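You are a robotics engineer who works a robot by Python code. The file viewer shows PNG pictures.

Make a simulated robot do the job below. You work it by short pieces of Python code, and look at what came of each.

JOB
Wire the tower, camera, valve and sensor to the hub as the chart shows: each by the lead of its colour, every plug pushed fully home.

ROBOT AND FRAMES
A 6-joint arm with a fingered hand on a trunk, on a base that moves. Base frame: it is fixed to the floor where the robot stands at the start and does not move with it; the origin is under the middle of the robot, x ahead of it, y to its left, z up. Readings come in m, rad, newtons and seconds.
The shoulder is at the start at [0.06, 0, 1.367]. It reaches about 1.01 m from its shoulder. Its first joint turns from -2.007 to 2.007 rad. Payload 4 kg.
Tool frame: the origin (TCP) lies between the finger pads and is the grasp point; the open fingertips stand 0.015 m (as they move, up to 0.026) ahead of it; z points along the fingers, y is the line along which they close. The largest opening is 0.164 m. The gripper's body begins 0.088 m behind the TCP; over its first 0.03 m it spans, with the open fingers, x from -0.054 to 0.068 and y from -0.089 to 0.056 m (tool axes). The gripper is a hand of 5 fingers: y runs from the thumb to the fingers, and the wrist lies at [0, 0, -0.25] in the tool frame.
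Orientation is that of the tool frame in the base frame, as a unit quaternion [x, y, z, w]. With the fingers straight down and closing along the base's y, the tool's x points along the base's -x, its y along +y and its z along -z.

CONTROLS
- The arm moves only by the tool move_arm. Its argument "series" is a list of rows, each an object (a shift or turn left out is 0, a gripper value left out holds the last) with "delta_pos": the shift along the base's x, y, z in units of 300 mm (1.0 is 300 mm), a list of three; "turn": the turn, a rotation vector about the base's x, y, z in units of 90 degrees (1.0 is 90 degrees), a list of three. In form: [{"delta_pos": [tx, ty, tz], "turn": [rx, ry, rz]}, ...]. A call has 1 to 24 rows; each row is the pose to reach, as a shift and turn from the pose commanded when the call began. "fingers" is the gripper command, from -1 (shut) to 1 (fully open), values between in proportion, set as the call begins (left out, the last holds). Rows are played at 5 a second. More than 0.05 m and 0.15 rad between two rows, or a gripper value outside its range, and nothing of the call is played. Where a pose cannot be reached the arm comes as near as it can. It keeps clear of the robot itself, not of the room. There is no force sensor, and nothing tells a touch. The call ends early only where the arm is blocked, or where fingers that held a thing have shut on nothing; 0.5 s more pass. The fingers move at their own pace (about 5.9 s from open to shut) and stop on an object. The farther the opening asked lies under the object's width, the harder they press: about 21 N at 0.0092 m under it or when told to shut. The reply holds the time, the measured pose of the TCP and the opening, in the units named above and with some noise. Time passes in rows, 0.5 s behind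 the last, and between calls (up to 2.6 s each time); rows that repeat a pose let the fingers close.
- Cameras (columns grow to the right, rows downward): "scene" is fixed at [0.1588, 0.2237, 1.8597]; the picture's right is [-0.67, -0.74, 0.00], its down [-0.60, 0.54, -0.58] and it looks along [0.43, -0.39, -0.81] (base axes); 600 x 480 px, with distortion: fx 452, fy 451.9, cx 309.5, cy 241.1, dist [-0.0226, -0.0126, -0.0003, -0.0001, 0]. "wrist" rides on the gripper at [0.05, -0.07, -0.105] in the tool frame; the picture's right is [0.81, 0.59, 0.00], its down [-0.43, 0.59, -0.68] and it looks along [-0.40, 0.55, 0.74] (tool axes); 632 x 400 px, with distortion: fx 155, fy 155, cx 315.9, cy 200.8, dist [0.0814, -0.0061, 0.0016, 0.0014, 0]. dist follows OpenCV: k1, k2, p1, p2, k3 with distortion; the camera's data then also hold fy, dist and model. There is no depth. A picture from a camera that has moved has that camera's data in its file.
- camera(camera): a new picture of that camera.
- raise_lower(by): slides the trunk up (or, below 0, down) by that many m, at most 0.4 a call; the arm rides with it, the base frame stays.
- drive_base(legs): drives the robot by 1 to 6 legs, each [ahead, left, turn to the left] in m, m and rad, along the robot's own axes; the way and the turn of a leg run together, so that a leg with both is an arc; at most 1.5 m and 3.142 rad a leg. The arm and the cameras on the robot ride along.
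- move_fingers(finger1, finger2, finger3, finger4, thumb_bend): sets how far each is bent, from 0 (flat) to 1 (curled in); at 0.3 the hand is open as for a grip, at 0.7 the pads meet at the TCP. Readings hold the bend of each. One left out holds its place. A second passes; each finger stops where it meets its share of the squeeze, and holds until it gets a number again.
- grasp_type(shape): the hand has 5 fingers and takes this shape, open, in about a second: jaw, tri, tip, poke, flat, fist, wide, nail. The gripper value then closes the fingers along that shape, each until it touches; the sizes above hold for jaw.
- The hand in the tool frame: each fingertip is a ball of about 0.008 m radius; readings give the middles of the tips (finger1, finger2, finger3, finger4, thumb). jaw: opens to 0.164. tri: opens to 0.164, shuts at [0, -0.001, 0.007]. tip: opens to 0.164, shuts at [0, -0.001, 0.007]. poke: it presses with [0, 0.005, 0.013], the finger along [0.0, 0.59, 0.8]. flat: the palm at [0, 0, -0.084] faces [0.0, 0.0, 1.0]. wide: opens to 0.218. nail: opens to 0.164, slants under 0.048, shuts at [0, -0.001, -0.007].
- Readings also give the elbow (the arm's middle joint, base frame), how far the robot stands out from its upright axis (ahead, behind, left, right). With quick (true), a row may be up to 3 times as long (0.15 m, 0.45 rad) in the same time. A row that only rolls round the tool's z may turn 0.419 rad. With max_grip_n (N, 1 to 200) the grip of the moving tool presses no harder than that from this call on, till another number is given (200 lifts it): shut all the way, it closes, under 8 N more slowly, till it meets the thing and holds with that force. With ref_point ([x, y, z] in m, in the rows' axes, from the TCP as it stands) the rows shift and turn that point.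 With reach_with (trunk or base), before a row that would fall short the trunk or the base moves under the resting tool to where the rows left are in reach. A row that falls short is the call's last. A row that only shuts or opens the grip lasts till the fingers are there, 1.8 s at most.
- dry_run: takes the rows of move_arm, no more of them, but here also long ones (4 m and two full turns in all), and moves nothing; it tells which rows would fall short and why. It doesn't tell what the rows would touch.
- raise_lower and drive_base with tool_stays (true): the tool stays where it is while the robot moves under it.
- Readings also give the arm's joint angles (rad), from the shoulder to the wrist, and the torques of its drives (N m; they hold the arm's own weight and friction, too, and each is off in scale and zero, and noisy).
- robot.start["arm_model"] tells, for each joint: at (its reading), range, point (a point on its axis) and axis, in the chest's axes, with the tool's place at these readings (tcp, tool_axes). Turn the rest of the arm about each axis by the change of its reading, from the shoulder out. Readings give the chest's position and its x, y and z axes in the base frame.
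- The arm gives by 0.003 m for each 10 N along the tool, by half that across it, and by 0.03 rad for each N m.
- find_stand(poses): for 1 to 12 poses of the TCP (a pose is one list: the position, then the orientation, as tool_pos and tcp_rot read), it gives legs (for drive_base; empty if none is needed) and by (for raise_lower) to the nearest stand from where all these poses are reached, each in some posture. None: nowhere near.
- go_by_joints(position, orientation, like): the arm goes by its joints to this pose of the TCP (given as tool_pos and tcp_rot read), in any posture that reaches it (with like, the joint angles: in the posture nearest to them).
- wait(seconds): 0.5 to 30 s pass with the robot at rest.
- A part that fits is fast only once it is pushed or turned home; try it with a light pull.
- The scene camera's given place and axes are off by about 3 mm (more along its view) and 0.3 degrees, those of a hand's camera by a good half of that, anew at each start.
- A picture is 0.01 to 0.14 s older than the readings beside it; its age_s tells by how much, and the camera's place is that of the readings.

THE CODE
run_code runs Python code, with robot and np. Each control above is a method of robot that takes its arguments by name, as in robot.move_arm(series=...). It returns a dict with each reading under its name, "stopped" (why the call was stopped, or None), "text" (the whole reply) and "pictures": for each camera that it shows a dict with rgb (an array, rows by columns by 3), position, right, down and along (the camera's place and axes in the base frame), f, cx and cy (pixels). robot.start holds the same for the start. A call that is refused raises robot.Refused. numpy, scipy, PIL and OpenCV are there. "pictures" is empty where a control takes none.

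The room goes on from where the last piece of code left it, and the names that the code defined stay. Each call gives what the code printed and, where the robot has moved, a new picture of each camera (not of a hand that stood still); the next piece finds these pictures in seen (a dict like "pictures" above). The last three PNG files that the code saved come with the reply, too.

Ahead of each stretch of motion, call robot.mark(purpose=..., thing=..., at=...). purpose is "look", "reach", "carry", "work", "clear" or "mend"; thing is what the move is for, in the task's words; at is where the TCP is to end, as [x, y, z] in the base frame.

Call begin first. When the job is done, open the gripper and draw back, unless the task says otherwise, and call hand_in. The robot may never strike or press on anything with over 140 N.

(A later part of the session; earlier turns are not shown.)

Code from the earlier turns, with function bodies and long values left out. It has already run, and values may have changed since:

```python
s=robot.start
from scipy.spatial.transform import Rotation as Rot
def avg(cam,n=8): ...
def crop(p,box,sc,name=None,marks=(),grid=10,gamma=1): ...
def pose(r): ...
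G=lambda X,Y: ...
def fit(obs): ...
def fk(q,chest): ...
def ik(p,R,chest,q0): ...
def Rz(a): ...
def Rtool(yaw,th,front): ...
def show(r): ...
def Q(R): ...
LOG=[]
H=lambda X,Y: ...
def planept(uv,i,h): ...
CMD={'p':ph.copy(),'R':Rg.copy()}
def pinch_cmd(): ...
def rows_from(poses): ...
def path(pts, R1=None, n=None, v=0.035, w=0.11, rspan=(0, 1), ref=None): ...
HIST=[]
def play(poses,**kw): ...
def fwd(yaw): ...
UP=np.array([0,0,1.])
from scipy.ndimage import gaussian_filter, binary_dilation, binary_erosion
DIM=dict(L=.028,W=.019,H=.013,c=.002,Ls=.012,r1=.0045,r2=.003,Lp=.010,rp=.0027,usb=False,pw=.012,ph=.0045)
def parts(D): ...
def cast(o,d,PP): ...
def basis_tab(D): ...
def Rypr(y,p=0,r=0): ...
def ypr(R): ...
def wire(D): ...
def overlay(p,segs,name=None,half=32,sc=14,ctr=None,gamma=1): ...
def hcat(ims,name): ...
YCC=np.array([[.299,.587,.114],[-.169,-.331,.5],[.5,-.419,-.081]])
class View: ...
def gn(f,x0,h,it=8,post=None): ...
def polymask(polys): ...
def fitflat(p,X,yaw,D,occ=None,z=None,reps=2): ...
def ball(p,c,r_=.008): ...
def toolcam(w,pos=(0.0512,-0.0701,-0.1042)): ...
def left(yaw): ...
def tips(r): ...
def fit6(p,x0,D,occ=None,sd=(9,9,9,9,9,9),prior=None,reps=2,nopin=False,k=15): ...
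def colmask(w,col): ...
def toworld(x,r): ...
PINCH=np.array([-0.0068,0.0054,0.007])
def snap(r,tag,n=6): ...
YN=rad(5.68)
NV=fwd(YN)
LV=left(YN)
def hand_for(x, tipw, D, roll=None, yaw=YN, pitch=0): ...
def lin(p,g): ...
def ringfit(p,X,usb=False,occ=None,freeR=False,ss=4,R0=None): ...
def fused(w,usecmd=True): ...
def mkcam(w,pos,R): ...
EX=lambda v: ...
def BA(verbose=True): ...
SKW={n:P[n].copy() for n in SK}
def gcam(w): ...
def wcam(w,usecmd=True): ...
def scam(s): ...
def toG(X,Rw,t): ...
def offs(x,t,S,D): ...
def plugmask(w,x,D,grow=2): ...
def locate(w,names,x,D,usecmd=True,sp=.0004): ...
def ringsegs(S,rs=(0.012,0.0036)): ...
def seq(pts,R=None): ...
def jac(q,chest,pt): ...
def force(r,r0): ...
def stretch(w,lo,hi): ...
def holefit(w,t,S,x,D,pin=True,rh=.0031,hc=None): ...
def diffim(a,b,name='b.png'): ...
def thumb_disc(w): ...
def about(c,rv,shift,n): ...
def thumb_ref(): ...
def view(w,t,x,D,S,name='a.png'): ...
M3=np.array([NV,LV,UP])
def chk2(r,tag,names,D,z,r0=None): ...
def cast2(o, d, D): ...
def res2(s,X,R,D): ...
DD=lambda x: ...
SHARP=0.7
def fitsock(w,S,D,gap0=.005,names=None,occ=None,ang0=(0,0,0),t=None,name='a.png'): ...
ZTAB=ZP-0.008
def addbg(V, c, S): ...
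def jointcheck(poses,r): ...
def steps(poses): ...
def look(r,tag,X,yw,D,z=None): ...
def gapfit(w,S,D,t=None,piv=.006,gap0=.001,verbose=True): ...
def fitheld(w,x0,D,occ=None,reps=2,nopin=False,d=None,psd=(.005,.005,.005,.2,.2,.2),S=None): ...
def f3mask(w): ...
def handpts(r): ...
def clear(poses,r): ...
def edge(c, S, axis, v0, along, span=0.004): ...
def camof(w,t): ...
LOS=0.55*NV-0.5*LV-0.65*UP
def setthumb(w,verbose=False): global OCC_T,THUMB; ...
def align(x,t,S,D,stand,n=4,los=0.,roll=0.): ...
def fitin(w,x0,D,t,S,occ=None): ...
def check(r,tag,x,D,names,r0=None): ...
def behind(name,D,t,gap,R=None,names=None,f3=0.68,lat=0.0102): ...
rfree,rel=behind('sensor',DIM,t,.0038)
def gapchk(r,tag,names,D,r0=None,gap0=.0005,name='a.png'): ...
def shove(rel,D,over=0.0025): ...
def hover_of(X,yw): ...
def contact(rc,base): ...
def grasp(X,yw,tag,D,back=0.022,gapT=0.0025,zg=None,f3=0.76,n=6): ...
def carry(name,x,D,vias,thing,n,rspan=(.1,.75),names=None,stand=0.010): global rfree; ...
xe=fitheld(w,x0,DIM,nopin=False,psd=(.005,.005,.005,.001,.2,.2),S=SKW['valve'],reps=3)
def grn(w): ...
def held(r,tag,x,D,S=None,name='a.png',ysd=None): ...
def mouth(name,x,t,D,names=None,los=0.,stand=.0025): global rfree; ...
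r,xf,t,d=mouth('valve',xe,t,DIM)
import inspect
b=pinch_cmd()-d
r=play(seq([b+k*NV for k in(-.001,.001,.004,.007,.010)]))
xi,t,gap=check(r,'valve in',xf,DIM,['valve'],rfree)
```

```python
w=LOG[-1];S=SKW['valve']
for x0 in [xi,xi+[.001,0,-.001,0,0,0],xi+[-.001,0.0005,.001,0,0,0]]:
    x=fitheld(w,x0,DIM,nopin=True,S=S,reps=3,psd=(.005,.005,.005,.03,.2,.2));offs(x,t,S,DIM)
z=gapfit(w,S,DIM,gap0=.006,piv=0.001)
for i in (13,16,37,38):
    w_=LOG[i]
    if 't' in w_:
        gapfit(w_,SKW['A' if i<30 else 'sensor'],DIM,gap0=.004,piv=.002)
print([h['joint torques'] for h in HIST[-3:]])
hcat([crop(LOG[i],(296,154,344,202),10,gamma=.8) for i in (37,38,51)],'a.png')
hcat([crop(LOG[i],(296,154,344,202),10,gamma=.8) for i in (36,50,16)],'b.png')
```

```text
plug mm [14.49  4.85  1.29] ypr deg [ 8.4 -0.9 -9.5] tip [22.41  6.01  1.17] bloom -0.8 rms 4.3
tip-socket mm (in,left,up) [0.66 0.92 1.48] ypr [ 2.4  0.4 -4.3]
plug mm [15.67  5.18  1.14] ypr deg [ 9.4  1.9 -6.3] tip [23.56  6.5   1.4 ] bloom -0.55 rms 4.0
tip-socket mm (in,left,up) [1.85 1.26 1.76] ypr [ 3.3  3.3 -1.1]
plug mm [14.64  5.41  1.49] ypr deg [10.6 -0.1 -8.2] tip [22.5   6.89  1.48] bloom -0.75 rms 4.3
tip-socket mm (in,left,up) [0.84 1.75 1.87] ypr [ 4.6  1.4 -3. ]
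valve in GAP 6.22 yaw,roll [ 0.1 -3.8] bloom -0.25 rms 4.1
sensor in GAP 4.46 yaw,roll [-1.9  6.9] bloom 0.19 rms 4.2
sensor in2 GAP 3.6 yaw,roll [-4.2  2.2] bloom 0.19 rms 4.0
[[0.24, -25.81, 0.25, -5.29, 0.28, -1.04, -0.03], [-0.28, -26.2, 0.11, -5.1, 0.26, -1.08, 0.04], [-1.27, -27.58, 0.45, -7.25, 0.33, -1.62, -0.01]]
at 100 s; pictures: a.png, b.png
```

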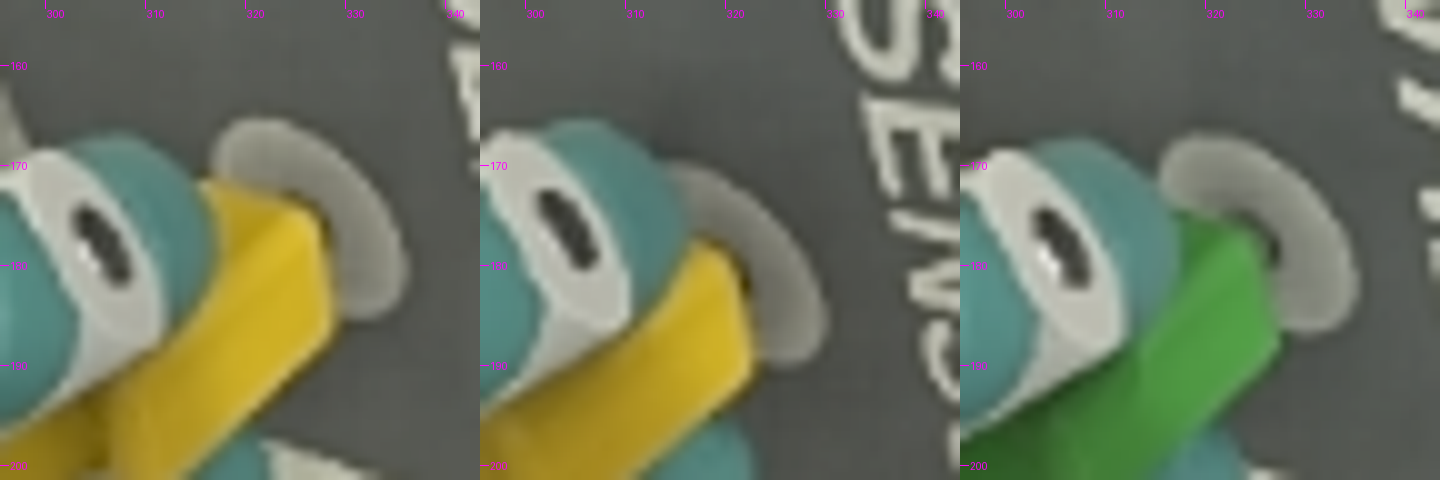

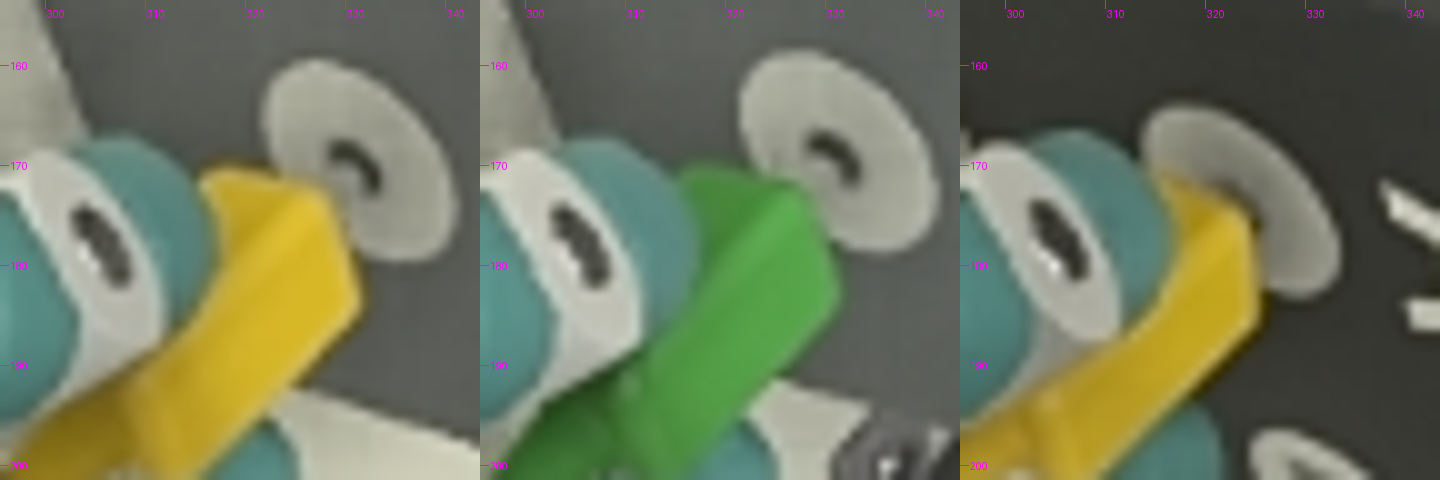

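```python
for i in list(range(9,24))+list(range(34,40))+list(range(45,52)):
    w_=LOG[i];print(i,w_['tag'],w_['r']['time'],end=' ');tips(w_['r'])
for a,b_ in [(13,12),(14,12),(15,12),(16,12),(17,12),(18,12),(19,12),(20,12),(21,12),(22,12),(37,36),(38,36),(51,50),(51,49)]:
    print(LOG[a]['tag'],end=' ');force(LOG[a]['r'],LOG[b_]['r'])
r_=robot.camera(camera='wrist');print(r_['text'][:1500])
```

```text
9 yL gripped2 26.4 f3 [  3.3 -13.9  -0.5] thumb [-0.6 15.7 -0.9] f4 [-25.7  11.   53.8] [0.15, 0.08, 0.62, 1.0, 0.7] None
10 yL lifted2 27.8 f3 [  3.5 -13.4  -3.3] thumb [-0.  15.3 -0. ] f4 [-25.7  11.   53.8] [0.15, 0.08, 0.61, 1.0, 0.7] None
11 A pre 31.5 f3 [  3.5 -13.4  -3.3] thumb [-0.  15.3 -0. ] f4 [-25.7  11.   53.8] [0.15, 0.08, 0.61, 1.0, 0.7] None
12 A mouth 32.6 f3 [  3.5 -13.4  -3.3] thumb [-0.  15.3 -0. ] f4 [-25.7  11.   53.8] [0.15, 0.08, 0.61, 1.0, 0.7] None
13 A in6 33.9 f3 [  2.7 -11.9  -4.6] thumb [ 0.4 14.2  1.3] f4 [-25.7  11.   53.8] [0.15, 0.08, 0.61, 1.0, 0.7] None
14 A hold 34.9 f3 [  2.7 -11.9  -4.6] thumb [ 0.4 14.2  1.3] f4 [-25.7  11.   53.8] [0.15, 0.08, 0.61, 1.0, 0.7] None
15 A firmer 35.9 f3 [  3.3 -11.2  -2.9] thumb [ 0.4 15.9 -0.4] f4 [-25.7  11.   53.8] [0.15, 0.08, 0.62, 1.0, 0.7] None
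16 A in10 37.1 f3 [  2.7 -10.7  -3.4] thumb [-0.2 18.3 -0.7] f4 [-25.7  11.   53.8] [0.15, 0.08, 0.63, 1.0, 0.69] None
17 A straight 38.2 f3 [  4.2 -13.2  -3.2] thumb [-0.2 14.5  0.5] f4 [-25.7  11.   53.8] [0.15, 0.08, 0.62, 1.0, 0.71] None
18 A push3 38.9 f3 [  3.7 -13.9  -2.7] thumb [-0.4 12.6  1.6] f4 [-25.7  11.   53.8] [0.15, 0.08, 0.61, 1.0, 0.7] None
19 A twist 40.2 f3 [  2.7 -13.4  -4.7] thumb [-1.7 12.4  1.8] f4 [-25.7  11.   53.8] [0.15, 0.08, 0.61, 1.0, 0.71] None
20 A push4 40.7 f3 [  2.1 -14.4  -5.9] thumb [-0.4 12.3  3.3] f4 [-25.7  11.   53.8] [0.15, 0.08, 0.6, 1.0, 0.71] None
21 A relax 42.2 f3 [  2.4 -13.8  -4.8] thumb [-0.5 12.7  2.1] f4 [-25.7  11.   53.8] [0.15, 0.08, 0.6, 1.0, 0.7] None
22 A pull 42.7 f3 [  3.2 -14.5  -4.2] thumb [-0.5 12.7  2.1] f4 [-25.7  11.   53.8] [0.15, 0.08, 0.61, 1.0, 0.7] None
23 A released 44.0 f3 [  1.6 -29.1  -4.1] thumb [-0.9 16.4 -0.8] f4 [-25.7  11.   53.8] [0.15, 0.08, 0.55, 1.0, 0.69] None
34 yR gripped 61.9 f3 [  1.  -10.3   2.7] thumb [ 0.4 16.6 -0.6] f4 [-25.7  11.   53.8] [0.15, 0.08, 0.65, 1.0, 0.69] None
35 sensor pre 66.4 f3 [  1.  -10.3   2.7] thumb [ 0.4 16.6 -0.6] f4 [-25.7  11.   53.8] [0.15, 0.08, 0.65, 1.0, 0.69] None
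36 sensor mouth 67.8 f3 [  1.  -10.3   2.7] thumb [ 0.4 16.6 -0.6] f4 [-25.7  11.   53.8] [0.15, 0.08, 0.65, 1.0, 0.69] None
37 sensor in 69.2 f3 [-0.3 -9.9  0.2] thumb [ 0.4 16.6 -0.6] f4 [-25.7  11.   53.8] [0.15, 0.08, 0.65, 1.0, 0.69] None
38 sensor in2 70.3 f3 [-0.3 -9.9  0.2] thumb [-0.5 17.3 -1.5] f4 [-25.7  11.   53.8] [0.15, 0.08, 0.65, 1.0, 0.69] None
39 sensor behind 74.1 f3 [ 1.2 -5.8  0.9] thumb [-0.9 17.  -1.2] f4 [-25.7  11.   53.8] [0.15, 0.08, 0.67, 1.0, 0.69] None
45 gR gripped 87.1 f3 [  1.6 -11.3   2.5] thumb [-0.9 17.2 -0.7] f4 [-25.7  11.   53.8] [0.15, 0.08, 0.65, 1.0, 0.7] None
46 gR lifted 88.6 f3 [-5.9 -5.5 -5.3] thumb [ 0.5 15.6 -0.4] f4 [-25.7  11.   53.8] [0.15, 0.08, 0.67, 1.0, 0.69] None
47 gR2 down 91.5 f3 [ -1.4 -20.2  -0.2] thumb [-1.5 17.  -0.8] f4 [-25.7  11.   53.8] [0.15, 0.08, 0.6, 1.0, 0.69] None
48 gR gripped2 92.7 f3 [ 2.2 -9.5  2.6] thumb [-0.3 17.5 -1. ] f4 [-25.7  11.   53.8] [0.15, 0.08, 0.65, 1.0, 0.69] None
49 valve pre 97.9 f3 [  2.2 -11.6   1. ] thumb [-1.6 16.9  0.3] f4 [-25.7  11.   53.8] [0.15, 0.08, 0.64, 1.0, 0.69] None
50 valve mouth 98.8 f3 [  2.2 -11.6   1. ] thumb [-1.6 16.9  0.3] f4 [-25.7  11.   53.8] [0.15, 0.08, 0.64, 1.0, 0.69] None
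51 valve in 100.3 f3 [  0.2 -10.5   0.5] thumb [-1.6 16.9  0.3] f4 [-25.7  11.   53.8] [0.15, 0.08, 0.64, 1.0, 0.69] None
A in6 force by hand N (in,left,up) [ 6.7 -0.1 -2.4] res [ 1.4  1.1  1.6 -1.6 -0.7  1.4]
A hold force by hand N (in,left,up) [ 5.3 -0.3 -1. ] res [ 1.4  1.4  1.7 -1.7 -0.8  0.4]
A firmer force by hand N (in,left,up) [ 4.5  0.2 -0.3] res [ 1.   1.2  1.3 -1.3 -0.6  0.1]
A in10 force by hand N (in,left,up) [ 6.6  1.  -1.4] res [ 0.1  0.9  0.4 -0.4 -0.3 -1.7]
A straight force by hand N (in,left,up) [ 7.7 -0.9 -1. ] res [ 1.5  1.5  1.8 -1.8 -0.8 -1.3]
A push3 force by hand N (in,left,up) [11.8 -0.9 -3.6] res [ 2.6  1.9  2.9 -2.9 -1.2 -0.3]
A twist force by hand N (in,left,up) [ 9.9 -0.9 -2.3] res [ 1.2  1.9  2.6 -2.2 -0.9  0.2]
A push4 force by hand N (in,left,up) [10.3 -0.3 -1.7] res [ 0.7  2.7  2.3 -2.1 -1.2  0.5]
A relax force by hand N (in,left,up) [-1.8  1.4  2.9] res [ 0.4  1.   1.1 -0.9 -0.4 -0.8]
A pull force by hand N (in,left,up) [-3.3  1.4  2.2] res [ 0.  -0.2 -0.1  0.   0.1 -1.4]
sensor in force by hand N (in,left,up) [ 9.6 -1.9 -2. ] res [ 0.1  0.5  3.6  3.4 -0.5 -1.7]
sensor in2 force by hand N (in,left,up) [ 4.1  0.6 -0.1] res [-0.4 -0.5  2.1  1.7 -0.  -1.2]
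valve in force by hand N (in,left,up) [ 5.3 -0.4 -1.5] res [-0.   0.3  0.2  0.2 -0.2  0.5]
valve in force by hand N (in,left,up) [ 5.1 -0.  -1.3] res [ 0.7  0.9 -0.2 -0.3 -0.3 -0.6]
taken
at 100 s; pictures: none, as the robot has not moved
```

```python
for i in range(13,25):
    w_=LOG[i];setthumb(w_)
    t_=locate(w_,['A'],toG(SKW['A']-.005*NV,Rypr(YN),fused(w_,False)),DIM,False,.0006)
    z=gapfit(w_,SKW['A'],DIM,t=t_,gap0=.005,piv=.002)
    print('   pinch rel',(M3@(t_[0]+t_[1]@PINCH-SKW['A'])*1000).round(1))
for i,n_ in ((36,'sensor'),(37,'sensor'),(38,'sensor'),(50,'valve'),(51,'valve')):
    t_=LOG[i]['t'];print(LOG[i]['tag'],'   pinch rel',(M3@(t_[0]+t_[1]@PINCH-SKW[n_])*1000).round(1))
setthumb(LOG[51]);print(M3@LOS)
hcat([crop(LOG[i],(296,154,344,202),10,gamma=.8) for i in (12,13,15)],'a.png')
s=avg('scene',6);hcat([crop(s,(255,130,325,190),12)],'b.png')
```

```text
thumb [-0.2 15.1  0.2]
locate [-0.33 -0.89  0.58 -0.05 -0.06 -0.12] [0.1 0.3] [np.float64(7.2)]
A in6 GAP 6.86 yaw,roll [ 0.  10.4] bloom 0.23 rms 4.4
   pinch rel [-28.4  -0.9   4.7]
thumb [-0.2 15.1  0.2]
locate [-0.38 -0.91  0.55 -0.05 -0.05 -0.12] [0.1 0.4] [np.float64(7.1)]
A hold GAP 6.85 yaw,roll [-0.1 11.9] bloom 0.23 rms 4.4
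   pinch rel [-28.3  -0.9   4.6]
thumb [ 0.  15.4 -0.2]
locate [-0.35 -0.9   0.57 -0.05 -0.05 -0.11] [0.1 0.3] [np.float64(7.2)]
A firmer GAP 5.98 yaw,roll [-0.7  3.4] bloom 0.28 rms 3.9
   pinch rel [-28.   -1.    4.6]
thumb [-0.9 17.8 -1.1]
locate [-0.19 -0.25  0.07 -0.01  0.   -0.03] [-0.   0.1] [np.float64(7.2)]
A in10 GAP 5.43 yaw,roll [-4.9  5.4] bloom 0.15 rms 3.9
   pinch rel [-25.6  -1.1   4.5]
thumb [-0.4 14.9  0.4]
locate [ 0.04 -0.39  0.43 -0.02 -0.05 -0.04] [0.1 0.1] [np.float64(8.2)]
A straight GAP 5.01 yaw,roll [ 3.8 10.1] bloom 0.44 rms 4.1
   pinch rel [-24.3  -3.    4.3]
thumb [-0.2 13.9  0.9]
locate [ 0.38 -0.58  0.98 -0.04 -0.11 -0.05] [0.4 0.2] [np.float64(7.2)]
A push3 GAP 4.74 yaw,roll [ 1.7 13. ] bloom 0.26 rms 3.7
   pinch rel [-23.1  -1.8   3.2]
thumb [-0.3 13.1  1.6]
locate [-0.03  0.23 -0.42  0.02  0.04  0.02] [-0.1 -0.1] [np.float64(7.2)]
A twist GAP 3.88 yaw,roll [2.7 9.9] bloom 0.38 rms 4.3
   pinch rel [-22.    0.6   4.7]
thumb [-0.4 13.   1.7]
locate [-0.7  -0.65  0.2  -0.03  0.01 -0.08] [-0.1  0.3] [np.float64(7.6)]
A push4 GAP 3.46 yaw,roll [ 3.7 11. ] bloom 0.27 rms 3.8
   pinch rel [-18.7   0.3   4.4]
thumb [-0.2 13.1  1.5]
locate [-0.35 -1.    1.16 -0.08 -0.09 -0.1 ] [0.2 0.5] [np.float64(7.8)]
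A relax GAP 3.65 yaw,roll [5.5 8.5] bloom 0.51 rms 3.8
   pinch rel [-20.9   0.7   5.7]
thumb [-0.2 13.2  1.4]
locate [-0.04 -0.56  0.86 -0.05 -0.08 -0.06] [0.2 0.3] [np.float64(7.7)]
A pull GAP 3.73 yaw,roll [5.3 7.7] bloom 0.54 rms 3.8
   pinch rel [-22.    1.    5.4]
thumb [-0.8 17.3 -0.8]
locate [-0.76 -0.52 -0.15 -0.02  0.05 -0.08] [-0.2  0.2] [np.float64(8.6)]
A released GAP 3.97 yaw,roll [2.6 3.2] bloom 0.46 rms 3.8
   pinch rel [-23.6   1.2   5.4]
thumb [-0.8 17.3 -0.8]
locate [-0.22 -0.06 -0.24 -0.    0.05 -0.01] [-0.1  0. ] [np.float64(8.5)]
A behind GAP 3.73 yaw,roll [2.  1.4] bloom 0.26 rms 3.5
   pinch rel [-45.   -6.2   2.1]
Traceback (most recent call last):
  File "code91", line 7, in <module>
    t_=LOG[i]['t'];print(LOG[i]['tag'],'   pinch rel',(M3@(t_[0]+t_[1]@PINCH-SKW[n_])*1000).round(1))
       ~~~~~~^^^^^
KeyError: 't'
at 100 s; pictures: none, as the robot has not moved
```

```python
setthumb(LOG[51]);print(M3@LOS)
r=robot.move_fingers(finger3=0.78);tips(r);force(r,rfree)
w=snap(r,'valve firm');setthumb(w);t=locate(w,['valve'],xi,DIM,False,.0006);w['t']=t;gapfit(w,SKW['valve'],DIM,gap0=.006,piv=.002)
b=pinch_cmd()
r=play(seq([b+k*NV for k in(.0015,.003,.004)]))
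xi,t,gap=check(r,'valve in2',xi-[.002,0,0,0,0,0],DIM,['valve'],rfree);gapfit(LOG[-1],SKW['valve'],DIM,gap0=gap,piv=.002)
```

```text
thumb [-0.9 17.4 -0.7]
[ 0.55 -0.5  -0.65]
f3 [ 0.7 -9.1  1. ] thumb [-1.8 17.8 -1.1] f4 [-25.7  11.   53.8] [0.15, 0.08, 0.65, 1.0, 0.68] None
force by hand N (in,left,up) [ 3.9  0.5 -1.1] res [-0.5  0.3  0.6  0.7 -0.2  0.2]
valve firm 52
thumb [-1.3 18.6 -1.2]
locate [-0.88 -0.33 -0.62 -0.    0.09 -0.04] [-0.3  0.2] [np.float64(7.2)]
valve firm GAP 6.9 yaw,roll [  3.4 -20.2] bloom -0.69 rms 4.4
t 102.2 stopped None err mm [-4.  -2.5 -0.9] rot err [-0.0026  0.0052 -0.0018] tq [-2.74, -27.96, 0.07, -9.77, 0.08, -1.98, 0.08]
f3 [ 0.4 -9.8 -0.3] thumb [-1.8 17.8 -1.1] f4 [-25.7  11.   53.8] [0.15, 0.08, 0.65, 1.0, 0.68] None
force by hand N (in,left,up) [12.7  0.1 -6.1] res [-1.7  1.4  2.2  2.5 -0.9 -1.1]
valve in2 53
thumb [-1.5 18.6 -1.1]
locate [ 0.36  0.5  -0.07  0.02 -0.    0.05] [ 0.  -0.2] [np.float64(7.3)]
plug mm [12.15  6.53  1.81] ypr deg [ 10.7  -3.  -12.8] tip [20.    8.02  1.39] bloom -0.93 rms 4.4
tip-socket mm (in,left,up) [-0.09  2.41  1.84] ypr [ 4.8 -1.5 -7.6]
IN: plug mm [11.21  4.72  0.88] [  5.3  -7.4 -27.9] gap,left,up [ 9.22  0.11 -0.07] ypr to socket [ -0.2  -6.4 -22.6] rms 4.6
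valve in2 GAP 10.0 yaw,roll [ 2.6 -1.7] bloom -1.31 rms 5.5
at 102 s; pictures: scene, wrist, a.png
```

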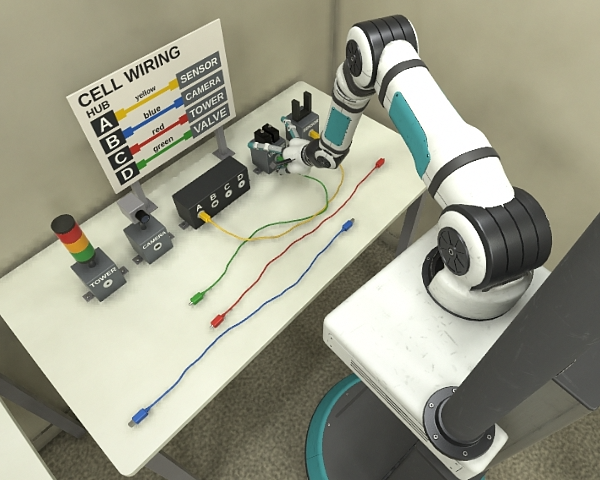

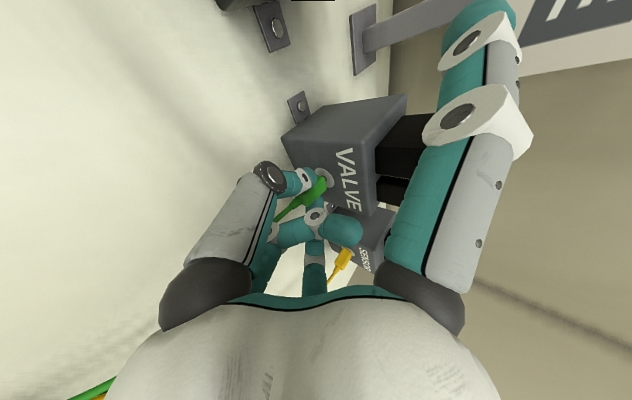

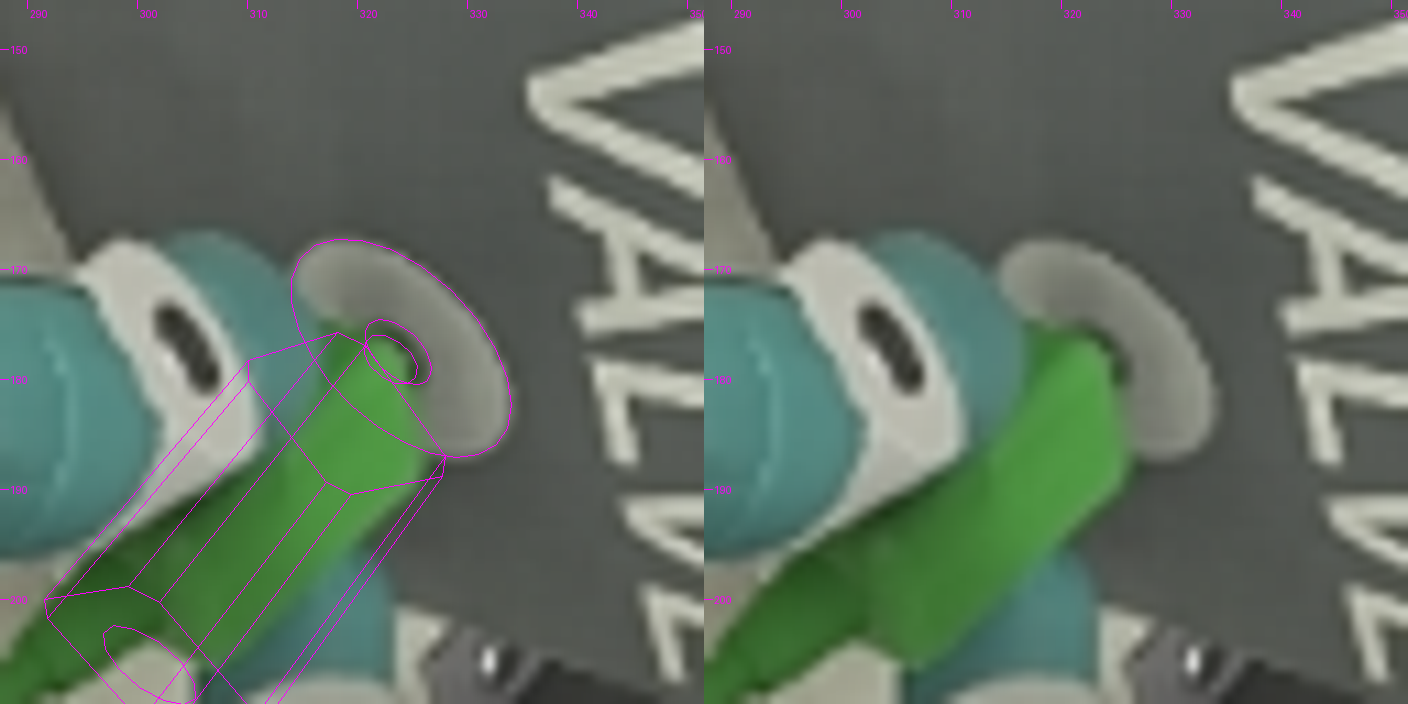

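```python
S=SKW['valve']
for k,nm in enumerate(['f1','f2','f3','f4','th']):
    P=t[0]+t[1]@np.array(r['fingertips'][k]);print(nm,(M3@(P-S)*1000).round(1),'z over table',round((P[2]-ZTAB)*1000,1))
for i in (50,51,52,53):
    t_=LOG[i]['t'];p_,R_=pose(LOG[i]['r']);c_=LOG[i]['cmd'];print(LOG[i]['tag'],'   pinch rel',(M3@(t_[0]+t_[1]@PINCH-S)*1000).round(1),'read',(M3@(p_+R_@PINCH-S)*1000).round(1),'cmd',(M3@(c_[0]+c_[1]@PINCH-S)*1000).round(1), 'rot',(M3@Rot.from_matrix(t_[1]@c_[1].T).as_rotvec()*1000).round(1))
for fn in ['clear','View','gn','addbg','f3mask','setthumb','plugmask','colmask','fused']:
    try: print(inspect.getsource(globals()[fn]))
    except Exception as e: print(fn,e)
s=avg('scene',6);hcat([crop(s,(245,110,335,190),12)],'b.png')
hcat([crop(LOG[i],(296,154,344,202),10,gamma=.8) for i in (51,52,53)],'a.png')
```

```text
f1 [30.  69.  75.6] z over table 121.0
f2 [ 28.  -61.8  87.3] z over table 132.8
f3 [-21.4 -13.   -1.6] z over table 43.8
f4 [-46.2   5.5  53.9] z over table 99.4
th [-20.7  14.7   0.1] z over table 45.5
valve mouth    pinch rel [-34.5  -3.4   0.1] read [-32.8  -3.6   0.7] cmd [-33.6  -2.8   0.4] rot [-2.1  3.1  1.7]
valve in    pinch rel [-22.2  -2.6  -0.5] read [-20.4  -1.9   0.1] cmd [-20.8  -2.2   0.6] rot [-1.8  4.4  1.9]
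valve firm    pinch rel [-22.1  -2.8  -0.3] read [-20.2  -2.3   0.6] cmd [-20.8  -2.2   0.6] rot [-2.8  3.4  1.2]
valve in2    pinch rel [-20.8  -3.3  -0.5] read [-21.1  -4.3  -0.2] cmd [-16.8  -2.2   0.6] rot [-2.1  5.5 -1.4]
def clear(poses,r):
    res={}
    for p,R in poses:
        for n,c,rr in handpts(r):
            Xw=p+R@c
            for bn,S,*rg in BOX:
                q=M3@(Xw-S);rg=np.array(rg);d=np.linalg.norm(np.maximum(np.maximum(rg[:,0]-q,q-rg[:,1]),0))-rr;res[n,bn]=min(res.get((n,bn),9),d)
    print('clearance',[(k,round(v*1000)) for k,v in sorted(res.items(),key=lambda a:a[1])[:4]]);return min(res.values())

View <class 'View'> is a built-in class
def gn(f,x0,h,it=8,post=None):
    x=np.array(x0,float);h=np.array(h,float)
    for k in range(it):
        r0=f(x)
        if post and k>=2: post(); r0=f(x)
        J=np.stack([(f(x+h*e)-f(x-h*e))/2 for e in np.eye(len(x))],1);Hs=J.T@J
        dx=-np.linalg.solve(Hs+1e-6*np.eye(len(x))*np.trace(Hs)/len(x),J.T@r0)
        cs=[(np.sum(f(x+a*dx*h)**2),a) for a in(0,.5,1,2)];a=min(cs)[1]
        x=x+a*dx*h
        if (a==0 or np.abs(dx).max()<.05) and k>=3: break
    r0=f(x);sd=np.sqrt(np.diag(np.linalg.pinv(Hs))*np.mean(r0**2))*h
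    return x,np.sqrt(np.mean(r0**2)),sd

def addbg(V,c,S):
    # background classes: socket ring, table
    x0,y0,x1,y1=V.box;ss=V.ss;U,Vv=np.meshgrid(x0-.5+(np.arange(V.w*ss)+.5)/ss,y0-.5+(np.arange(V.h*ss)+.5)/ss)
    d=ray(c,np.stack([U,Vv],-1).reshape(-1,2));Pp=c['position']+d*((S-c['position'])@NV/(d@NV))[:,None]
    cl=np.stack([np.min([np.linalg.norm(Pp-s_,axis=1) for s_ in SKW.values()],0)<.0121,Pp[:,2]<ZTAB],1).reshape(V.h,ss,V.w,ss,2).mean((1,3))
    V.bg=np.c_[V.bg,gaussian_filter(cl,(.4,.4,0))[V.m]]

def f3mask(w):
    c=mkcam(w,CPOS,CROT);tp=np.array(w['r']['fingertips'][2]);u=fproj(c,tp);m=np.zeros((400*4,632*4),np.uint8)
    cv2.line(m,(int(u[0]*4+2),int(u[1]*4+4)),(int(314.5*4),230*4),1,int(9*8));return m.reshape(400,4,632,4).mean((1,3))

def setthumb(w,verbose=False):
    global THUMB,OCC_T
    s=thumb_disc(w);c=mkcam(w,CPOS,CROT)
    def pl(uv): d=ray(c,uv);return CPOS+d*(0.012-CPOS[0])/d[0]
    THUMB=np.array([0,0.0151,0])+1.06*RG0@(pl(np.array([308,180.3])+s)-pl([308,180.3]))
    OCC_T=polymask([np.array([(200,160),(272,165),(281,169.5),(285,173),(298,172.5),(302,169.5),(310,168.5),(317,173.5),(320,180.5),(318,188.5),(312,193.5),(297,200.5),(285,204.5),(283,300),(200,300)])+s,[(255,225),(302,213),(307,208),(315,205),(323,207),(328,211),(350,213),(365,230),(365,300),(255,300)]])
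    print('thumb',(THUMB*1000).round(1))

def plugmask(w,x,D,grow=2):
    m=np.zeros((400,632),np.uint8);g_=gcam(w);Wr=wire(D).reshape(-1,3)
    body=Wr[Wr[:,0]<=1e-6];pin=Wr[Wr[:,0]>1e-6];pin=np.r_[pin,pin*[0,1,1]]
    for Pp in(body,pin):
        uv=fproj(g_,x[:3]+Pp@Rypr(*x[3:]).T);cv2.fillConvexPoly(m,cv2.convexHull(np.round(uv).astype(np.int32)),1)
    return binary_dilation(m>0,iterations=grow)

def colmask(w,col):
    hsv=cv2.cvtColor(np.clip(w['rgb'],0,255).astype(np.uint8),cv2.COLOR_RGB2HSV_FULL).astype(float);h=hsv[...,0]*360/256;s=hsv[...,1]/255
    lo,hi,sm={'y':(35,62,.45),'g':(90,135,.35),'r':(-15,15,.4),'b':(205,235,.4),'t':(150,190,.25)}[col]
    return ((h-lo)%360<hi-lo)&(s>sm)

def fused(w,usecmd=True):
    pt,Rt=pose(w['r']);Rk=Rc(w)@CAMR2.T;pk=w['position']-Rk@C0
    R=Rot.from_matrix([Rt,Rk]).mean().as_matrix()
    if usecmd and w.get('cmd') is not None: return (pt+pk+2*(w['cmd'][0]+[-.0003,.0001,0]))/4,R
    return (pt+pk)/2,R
at 102 s; pictures: b.png, a.png
```

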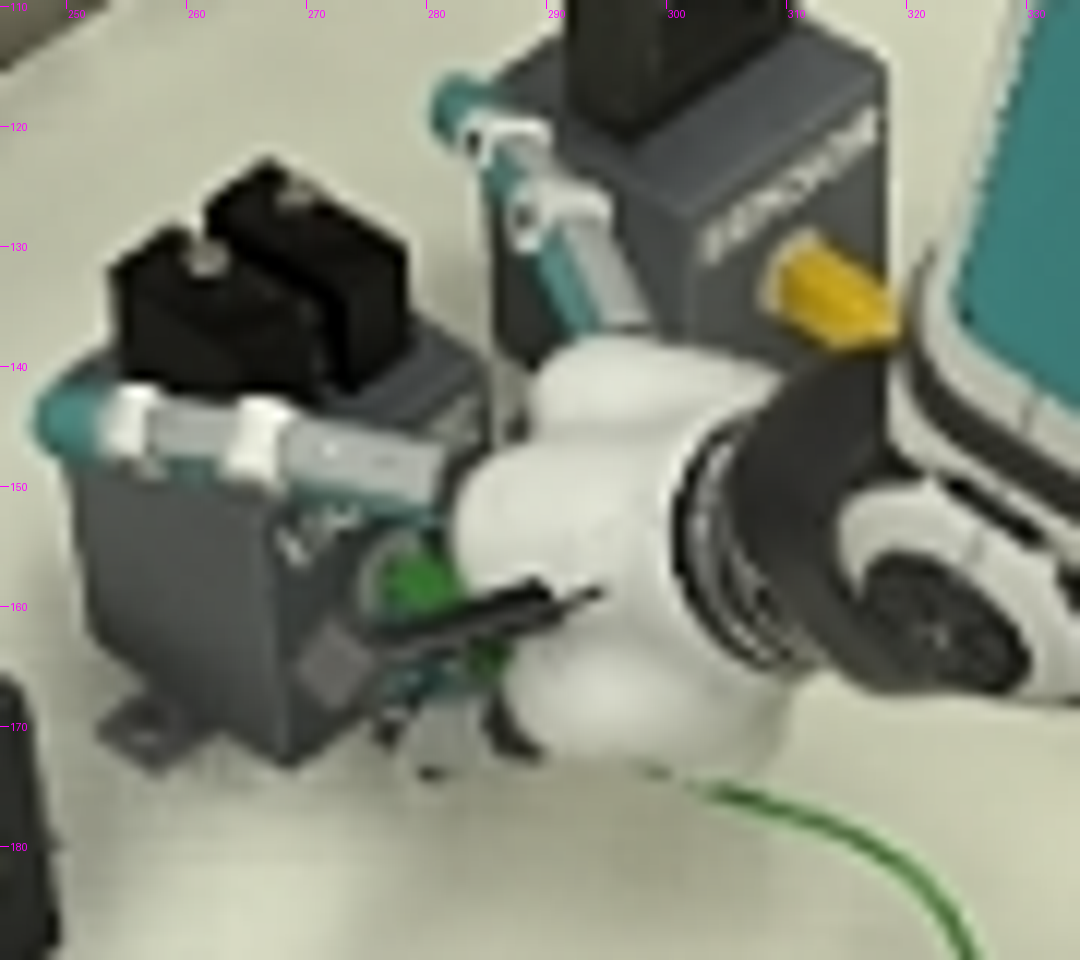

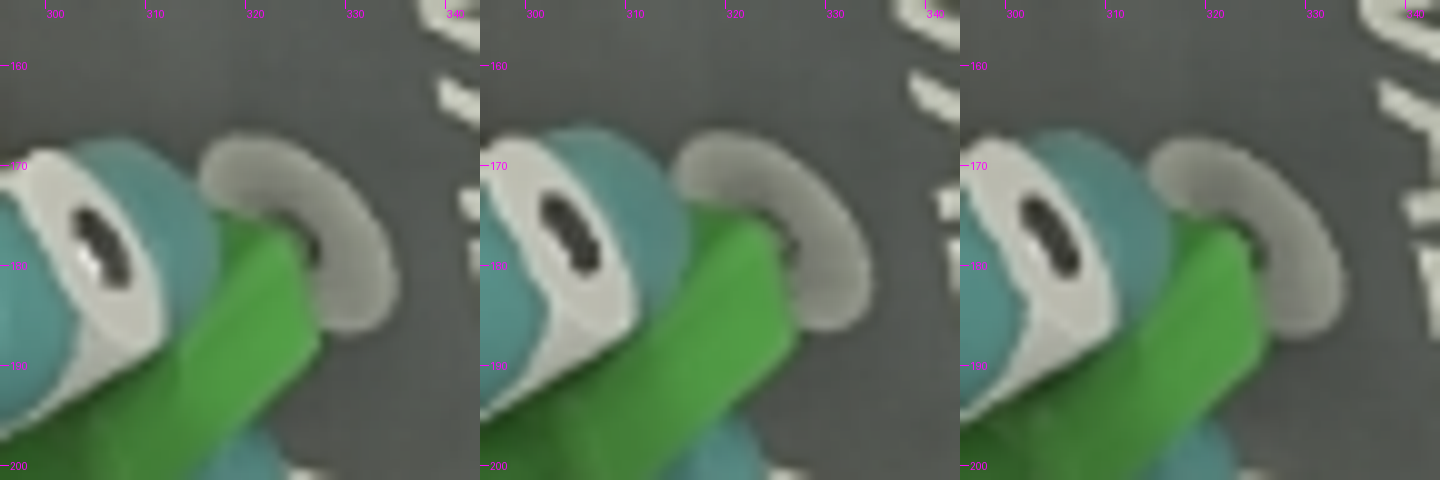

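```python
print(YCC,SHARP)
COL='g'
def res3(s,X,R,D):
    Bm=cast2((R.T@(s.p['position']-X)).astype(np.float32),s.d@R.astype(np.float32),D).reshape(s.h,s.ss,s.w,s.ss,-1).mean((1,3))
    if not hasattr(s,'cv'):
        x0,y0,x1,y1=s.box;cm=colmask(s.p,COL)[y0:y1,x0:x1]&s.m;ce=binary_erosion(cm,iterations=2)
        if ce.sum()<8: ce=binary_erosion(cm,iterations=1)
        v=s.img[ce];s.cv=(v*v[:,:1]).sum(0)/(v[:,0]**2).sum();s.ym=v[:,0].mean()
    b0=gaussian_filter(Bm,(s.sig,s.sig,0));b0=b0+SHARP*(b0-gaussian_filter(b0,(1,1,0)));b0=b0[s.m].astype(float);b1=gaussian_filter(Bm,(1,1,0))[s.m].astype(float)
    n=len(b0);nb=s.bg.shape[1]+5;A_=np.zeros((3*n,18+3*nb))
    for c,b in enumerate((b0,b1,b1)):
        A_[c*n:(c+1)*n,:18]=b[:,1:19]*s.cv[c];A_[c*n:(c+1)*n,18+c*nb:18+(c+1)*nb]=np.c_[b[:,:1]*s.bg,b[:,19:]]
    wt=np.tile(s.wt,3)*np.repeat([1,CW,CW],n);A_*=wt[:,None];y=s.img[s.m].T.ravel()*wt
    lam=np.r_[np.full(18,.03),np.tile(np.r_[1e-4,np.full(5,.3),np.full(s.bg.shape[1]-6,1e-3),np.full(5,1e-3 if D['usb'] else .1)],3)];pr=np.r_[np.full(18,s.ym),np.zeros(3*nb)]
    co=np.linalg.solve(A_.T@A_+np.diag(lam),A_.T@y+lam*pr);e=A_@co-y;s.co=co
    s.last=e.reshape(3,n).T;return np.r_[s.last.ravel(),np.sqrt(lam)*(co-pr)*(lam>.02)*(lam!=.1)]
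CW=1.3
View.res=res3
COL='y'
for i,n_,g0 in((13,'A',.006),(16,'A',.005),(31,'A',.001),(37,'sensor',.004),(42,'sensor',0.)):
    w_=LOG[i];setthumb(w_);t_=w_.get('t') or locate(w_,[n_],toG(SKW[n_]-g0*NV,Rypr(YN),fused(w_,False)),DIM,False,.0006);gapfit(w_,SKW[n_],DIM,t=t_,gap0=g0,piv=.002)
COL='g'
for i in (51,52,53):
    w_=LOG[i];setthumb(w_);gapfit(w_,S,DIM,gap0=.006,piv=.001)
    x=fitheld(w_,np.r_[.015,.0045,0,.1,0,-.05],DIM,nopin=True,S=S,reps=3);offs(x,w_['t'],S,DIM)
    x,gap=fitin(w_,x,DIM,w_['t'],S)
view(w_,w_['t'],x,DIM,S)
```

```text
[[ 0.299  0.587  0.114]
 [-0.169 -0.331  0.5  ]
 [ 0.5   -0.419 -0.081]] 0.7
thumb [-0.2 15.1  0.2]
locate [-0.35 -0.91  0.58 -0.05 -0.05 -0.12] [0.1 0.4] [np.float64(7.9)]
A in6 GAP 6.86 yaw,roll [-0.1 11.6] bloom 0.27 rms 5.9
thumb [-0.9 17.8 -1.1]
locate [-0.19 -0.26  0.07 -0.01  0.   -0.03] [-0.   0.1] [np.float64(7.3)]
A in10 GAP 5.47 yaw,roll [-5.   5.2] bloom 0.22 rms 5.5
thumb [-0.9 19.2 -2. ]
A free GAP 1.36 yaw,roll [2.2 7.3] bloom 0.23 rms 4.8
thumb [-0.7 17.4 -0.9]
sensor in GAP 4.36 yaw,roll [-1.7  6.4] bloom 0.11 rms 4.9
thumb [-0.8 17.4 -0.8]
sensor free GAP -0.28 yaw,roll [-0.3 10.5] bloom 0.08 rms 4.5
thumb [-0.9 17.4 -0.7]
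valve in GAP 5.31 yaw,roll [-3.6  5.2] bloom 0.19 rms 4.1
plug mm [17.68  3.22 -1.38] ypr deg [ 2.2  0.5 -1.8] tip [25.68  3.53 -1.31] bloom 0.14 rms 4.1
tip-socket mm (in,left,up) [ 3.71 -1.65 -1.19] ypr [-3.9  1.3  3.6]
IN: plug mm [17.39  4.42 -0.56] [6.  3.6 0.1] gap,left,up [ 4.47 -0.01 -0.08] ypr to socket [-0.4  4.7  5.4] rms 4.0
thumb [-1.3 18.6 -1.2]
valve firm GAP 5.27 yaw,roll [-5.1  1.5] bloom 0.18 rms 4.3
plug mm [17.42  3.7  -1.61] ypr deg [-0.2 -0.3 -3.9] tip [25.42  3.67 -1.65] bloom 0.35 rms 4.2
tip-socket mm (in,left,up) [ 3.58 -1.65 -1.37] ypr [-6.2  0.3  1.4]
IN: plug mm [17.26  4.71 -0.6 ] [ 2.9  2.8 -4.5] gap,left,up [ 4.46 -0.13 -0.03] ypr to socket [-3.4  3.7  0.8] rms 4.3
thumb [-1.5 18.6 -1.1]
valve in2 GAP 5.08 yaw,roll [-4.4  4.9] bloom 0.07 rms 4.3
plug mm [16.26  3.65 -2.06] ypr deg [-0.3 -1.6 -2.5] tip [24.26  3.6  -2.29] bloom 0.28 rms 4.1
tip-socket mm (in,left,up) [ 3.75 -2.08 -2.2 ] ypr [-6.3 -1.1  2.8]
IN: plug mm [16.1   5.07 -0.51] [4.3 3.1 0.1] gap,left,up [ 4.25 -0.07 -0.07] ypr to socket [-2.2  4.   5.4] rms 4.4
at 102 s; pictures: a.png
```

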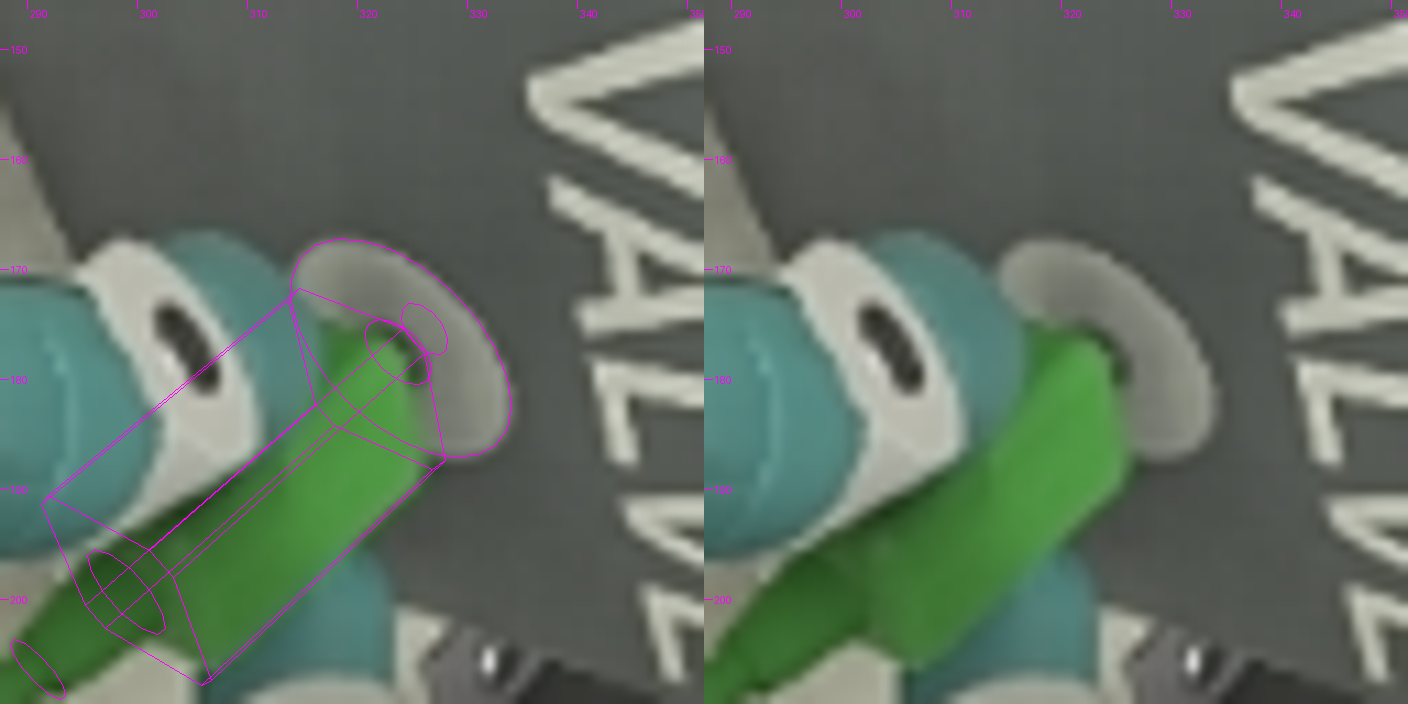

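```python
b=pinch_cmd()
r=play(seq([b-0.0008*LV-0.0012*UP,b-0.0016*LV-0.0008*UP,b-0.0012*LV-0.0003*UP]))
xi,t,gap=check(r,'valve in3',x,DIM,['valve'],rfree);gapfit(LOG[-1],SKW['valve'],DIM,gap0=gap,piv=.002)
```

```text
t 102.8 stopped None err mm [-3.   0.8 -1. ] rot err [-0.0043  0.0054  0.0017] tq [-2.15, -28.31, 0.48, -10.05, 0.25, -2.04, 0.17]
f3 [ 0.4 -9.8 -0.3] thumb [-1.8 17.8 -1.1] f4 [-25.7  11.   53.8] [0.15, 0.08, 0.65, 1.0, 0.68] None
force by hand N (in,left,up) [12.4 -0.7 -5.3] res [-1.7  1.   2.1  2.2 -0.7 -2.6]
valve in3 54
thumb [-1.5 18.5 -1. ]
locate [-0.44 -0.54  0.01 -0.02  0.01 -0.05] [-0.   0.2] [np.float64(6.7)]
plug mm [16.28  3.91 -1.76] ypr deg [ 0.8 -0.2 -1.4] tip [24.27  4.02 -1.79] bloom 0.35 rms 3.9
tip-socket mm (in,left,up) [ 3.74 -1.8  -1.97] ypr [-5.1  0.3  3.9]
IN: plug mm [16.12  5.13 -0.35] [4.8 4.1 0.7] gap,left,up [ 4.3  -0.11 -0.12] ypr to socket [-1.6  5.   6. ] rms 4.2
valve in3 GAP 5.4 yaw,roll [-4.5  4.7] bloom 0.11 rms 4.1
at 103 s; pictures: scene, wrist, a.png
```

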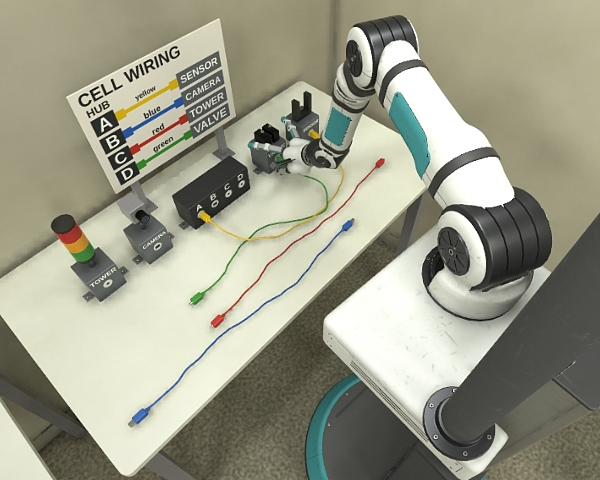

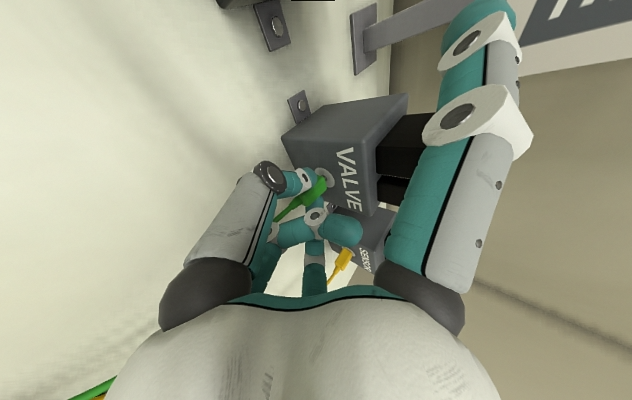

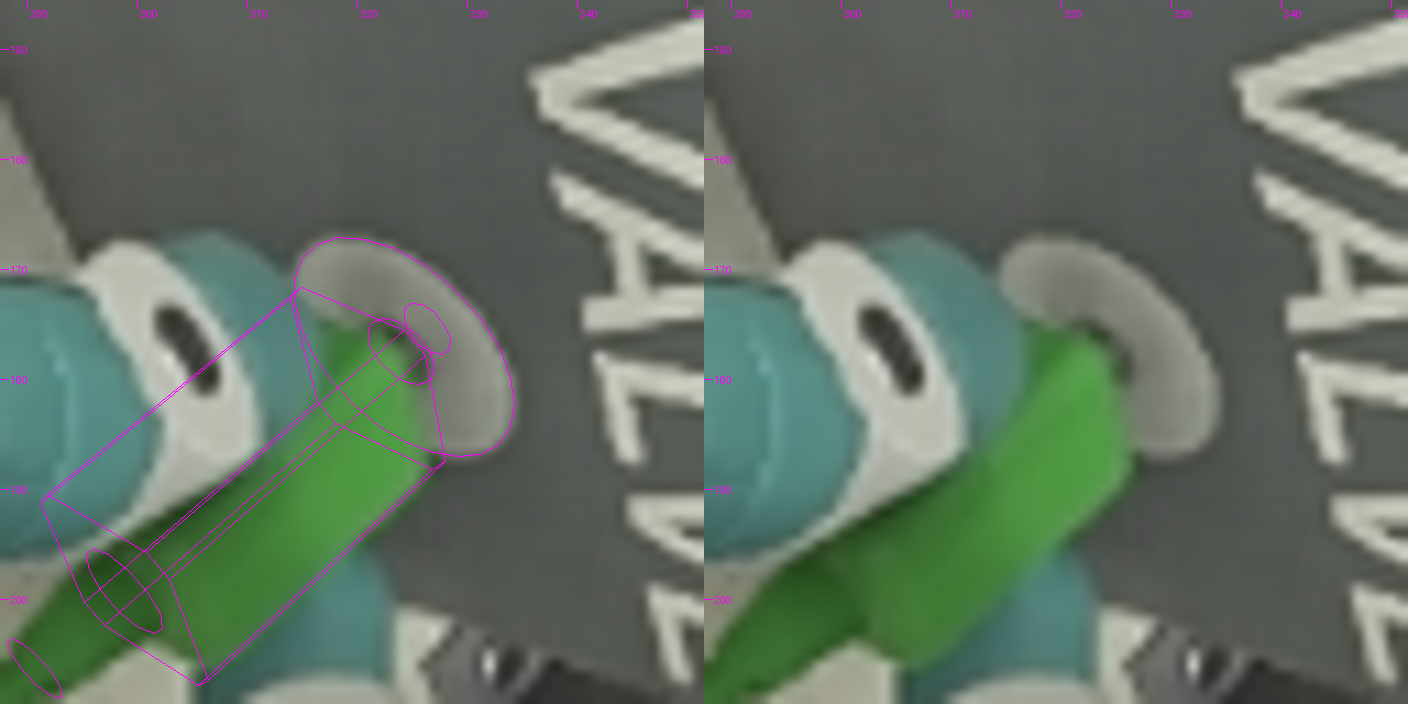

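```python
b=pinch_cmd()
r=play(seq([b+0.0014*UP,b+0.0028*UP-0.0003*LV]))
xi,t,gap=check(r,'valve in4',xi,DIM,['valve'],rfree);gapfit(LOG[-1],SKW['valve'],DIM,gap0=gap,piv=.002)
print('pinch rel',(M3@(t[0]+t[1]@PINCH-S)*1000).round(1))
```

```text
t 103.7 stopped None err mm [-2.5  0.2 -0.8] rot err [-0.0043  0.0054  0.0017] tq [-1.87, -29.1, 0.03, -9.26, 0.23, -2.01, 0.13]
f3 [ 0.4 -9.8 -0.3] thumb [-1.8 17.8 -1.1] f4 [-25.7  11.   53.8] [0.15, 0.08, 0.65, 1.0, 0.68] None
force by hand N (in,left,up) [ 9.2 -0.3 -2.7] res [-1.1  1.6  1.9  2.  -0.9 -2. ]
valve in4 55
thumb [-1.5 18.5 -1. ]
locate [-0.38 -0.29 -0.13 -0.01  0.03 -0.03] [-0.1  0.1] [np.float64(5.6)]
plug mm [16.15  3.47 -3.74] ypr deg [-0.3 -6.2 -4.2] tip [24.11  3.42 -4.6 ] bloom 0.37 rms 4.1
tip-socket mm (in,left,up) [ 3.86 -2.4  -2.05] ypr [-5.7 -5.8  1.1]
IN: plug mm [16.16  5.13 -2.63] [ 4.9 -2.2 -0.9] gap,left,up [ 3.9  -0.12 -0.07] ypr to socket [-0.9 -1.2  4.4] rms 4.2
valve in4 GAP 3.78 yaw,roll [0.2 5.6] bloom 0.22 rms 4.0
pinch rel [-20.5  -3.7   2. ]
at 104 s; pictures: scene, wrist, a.png
```

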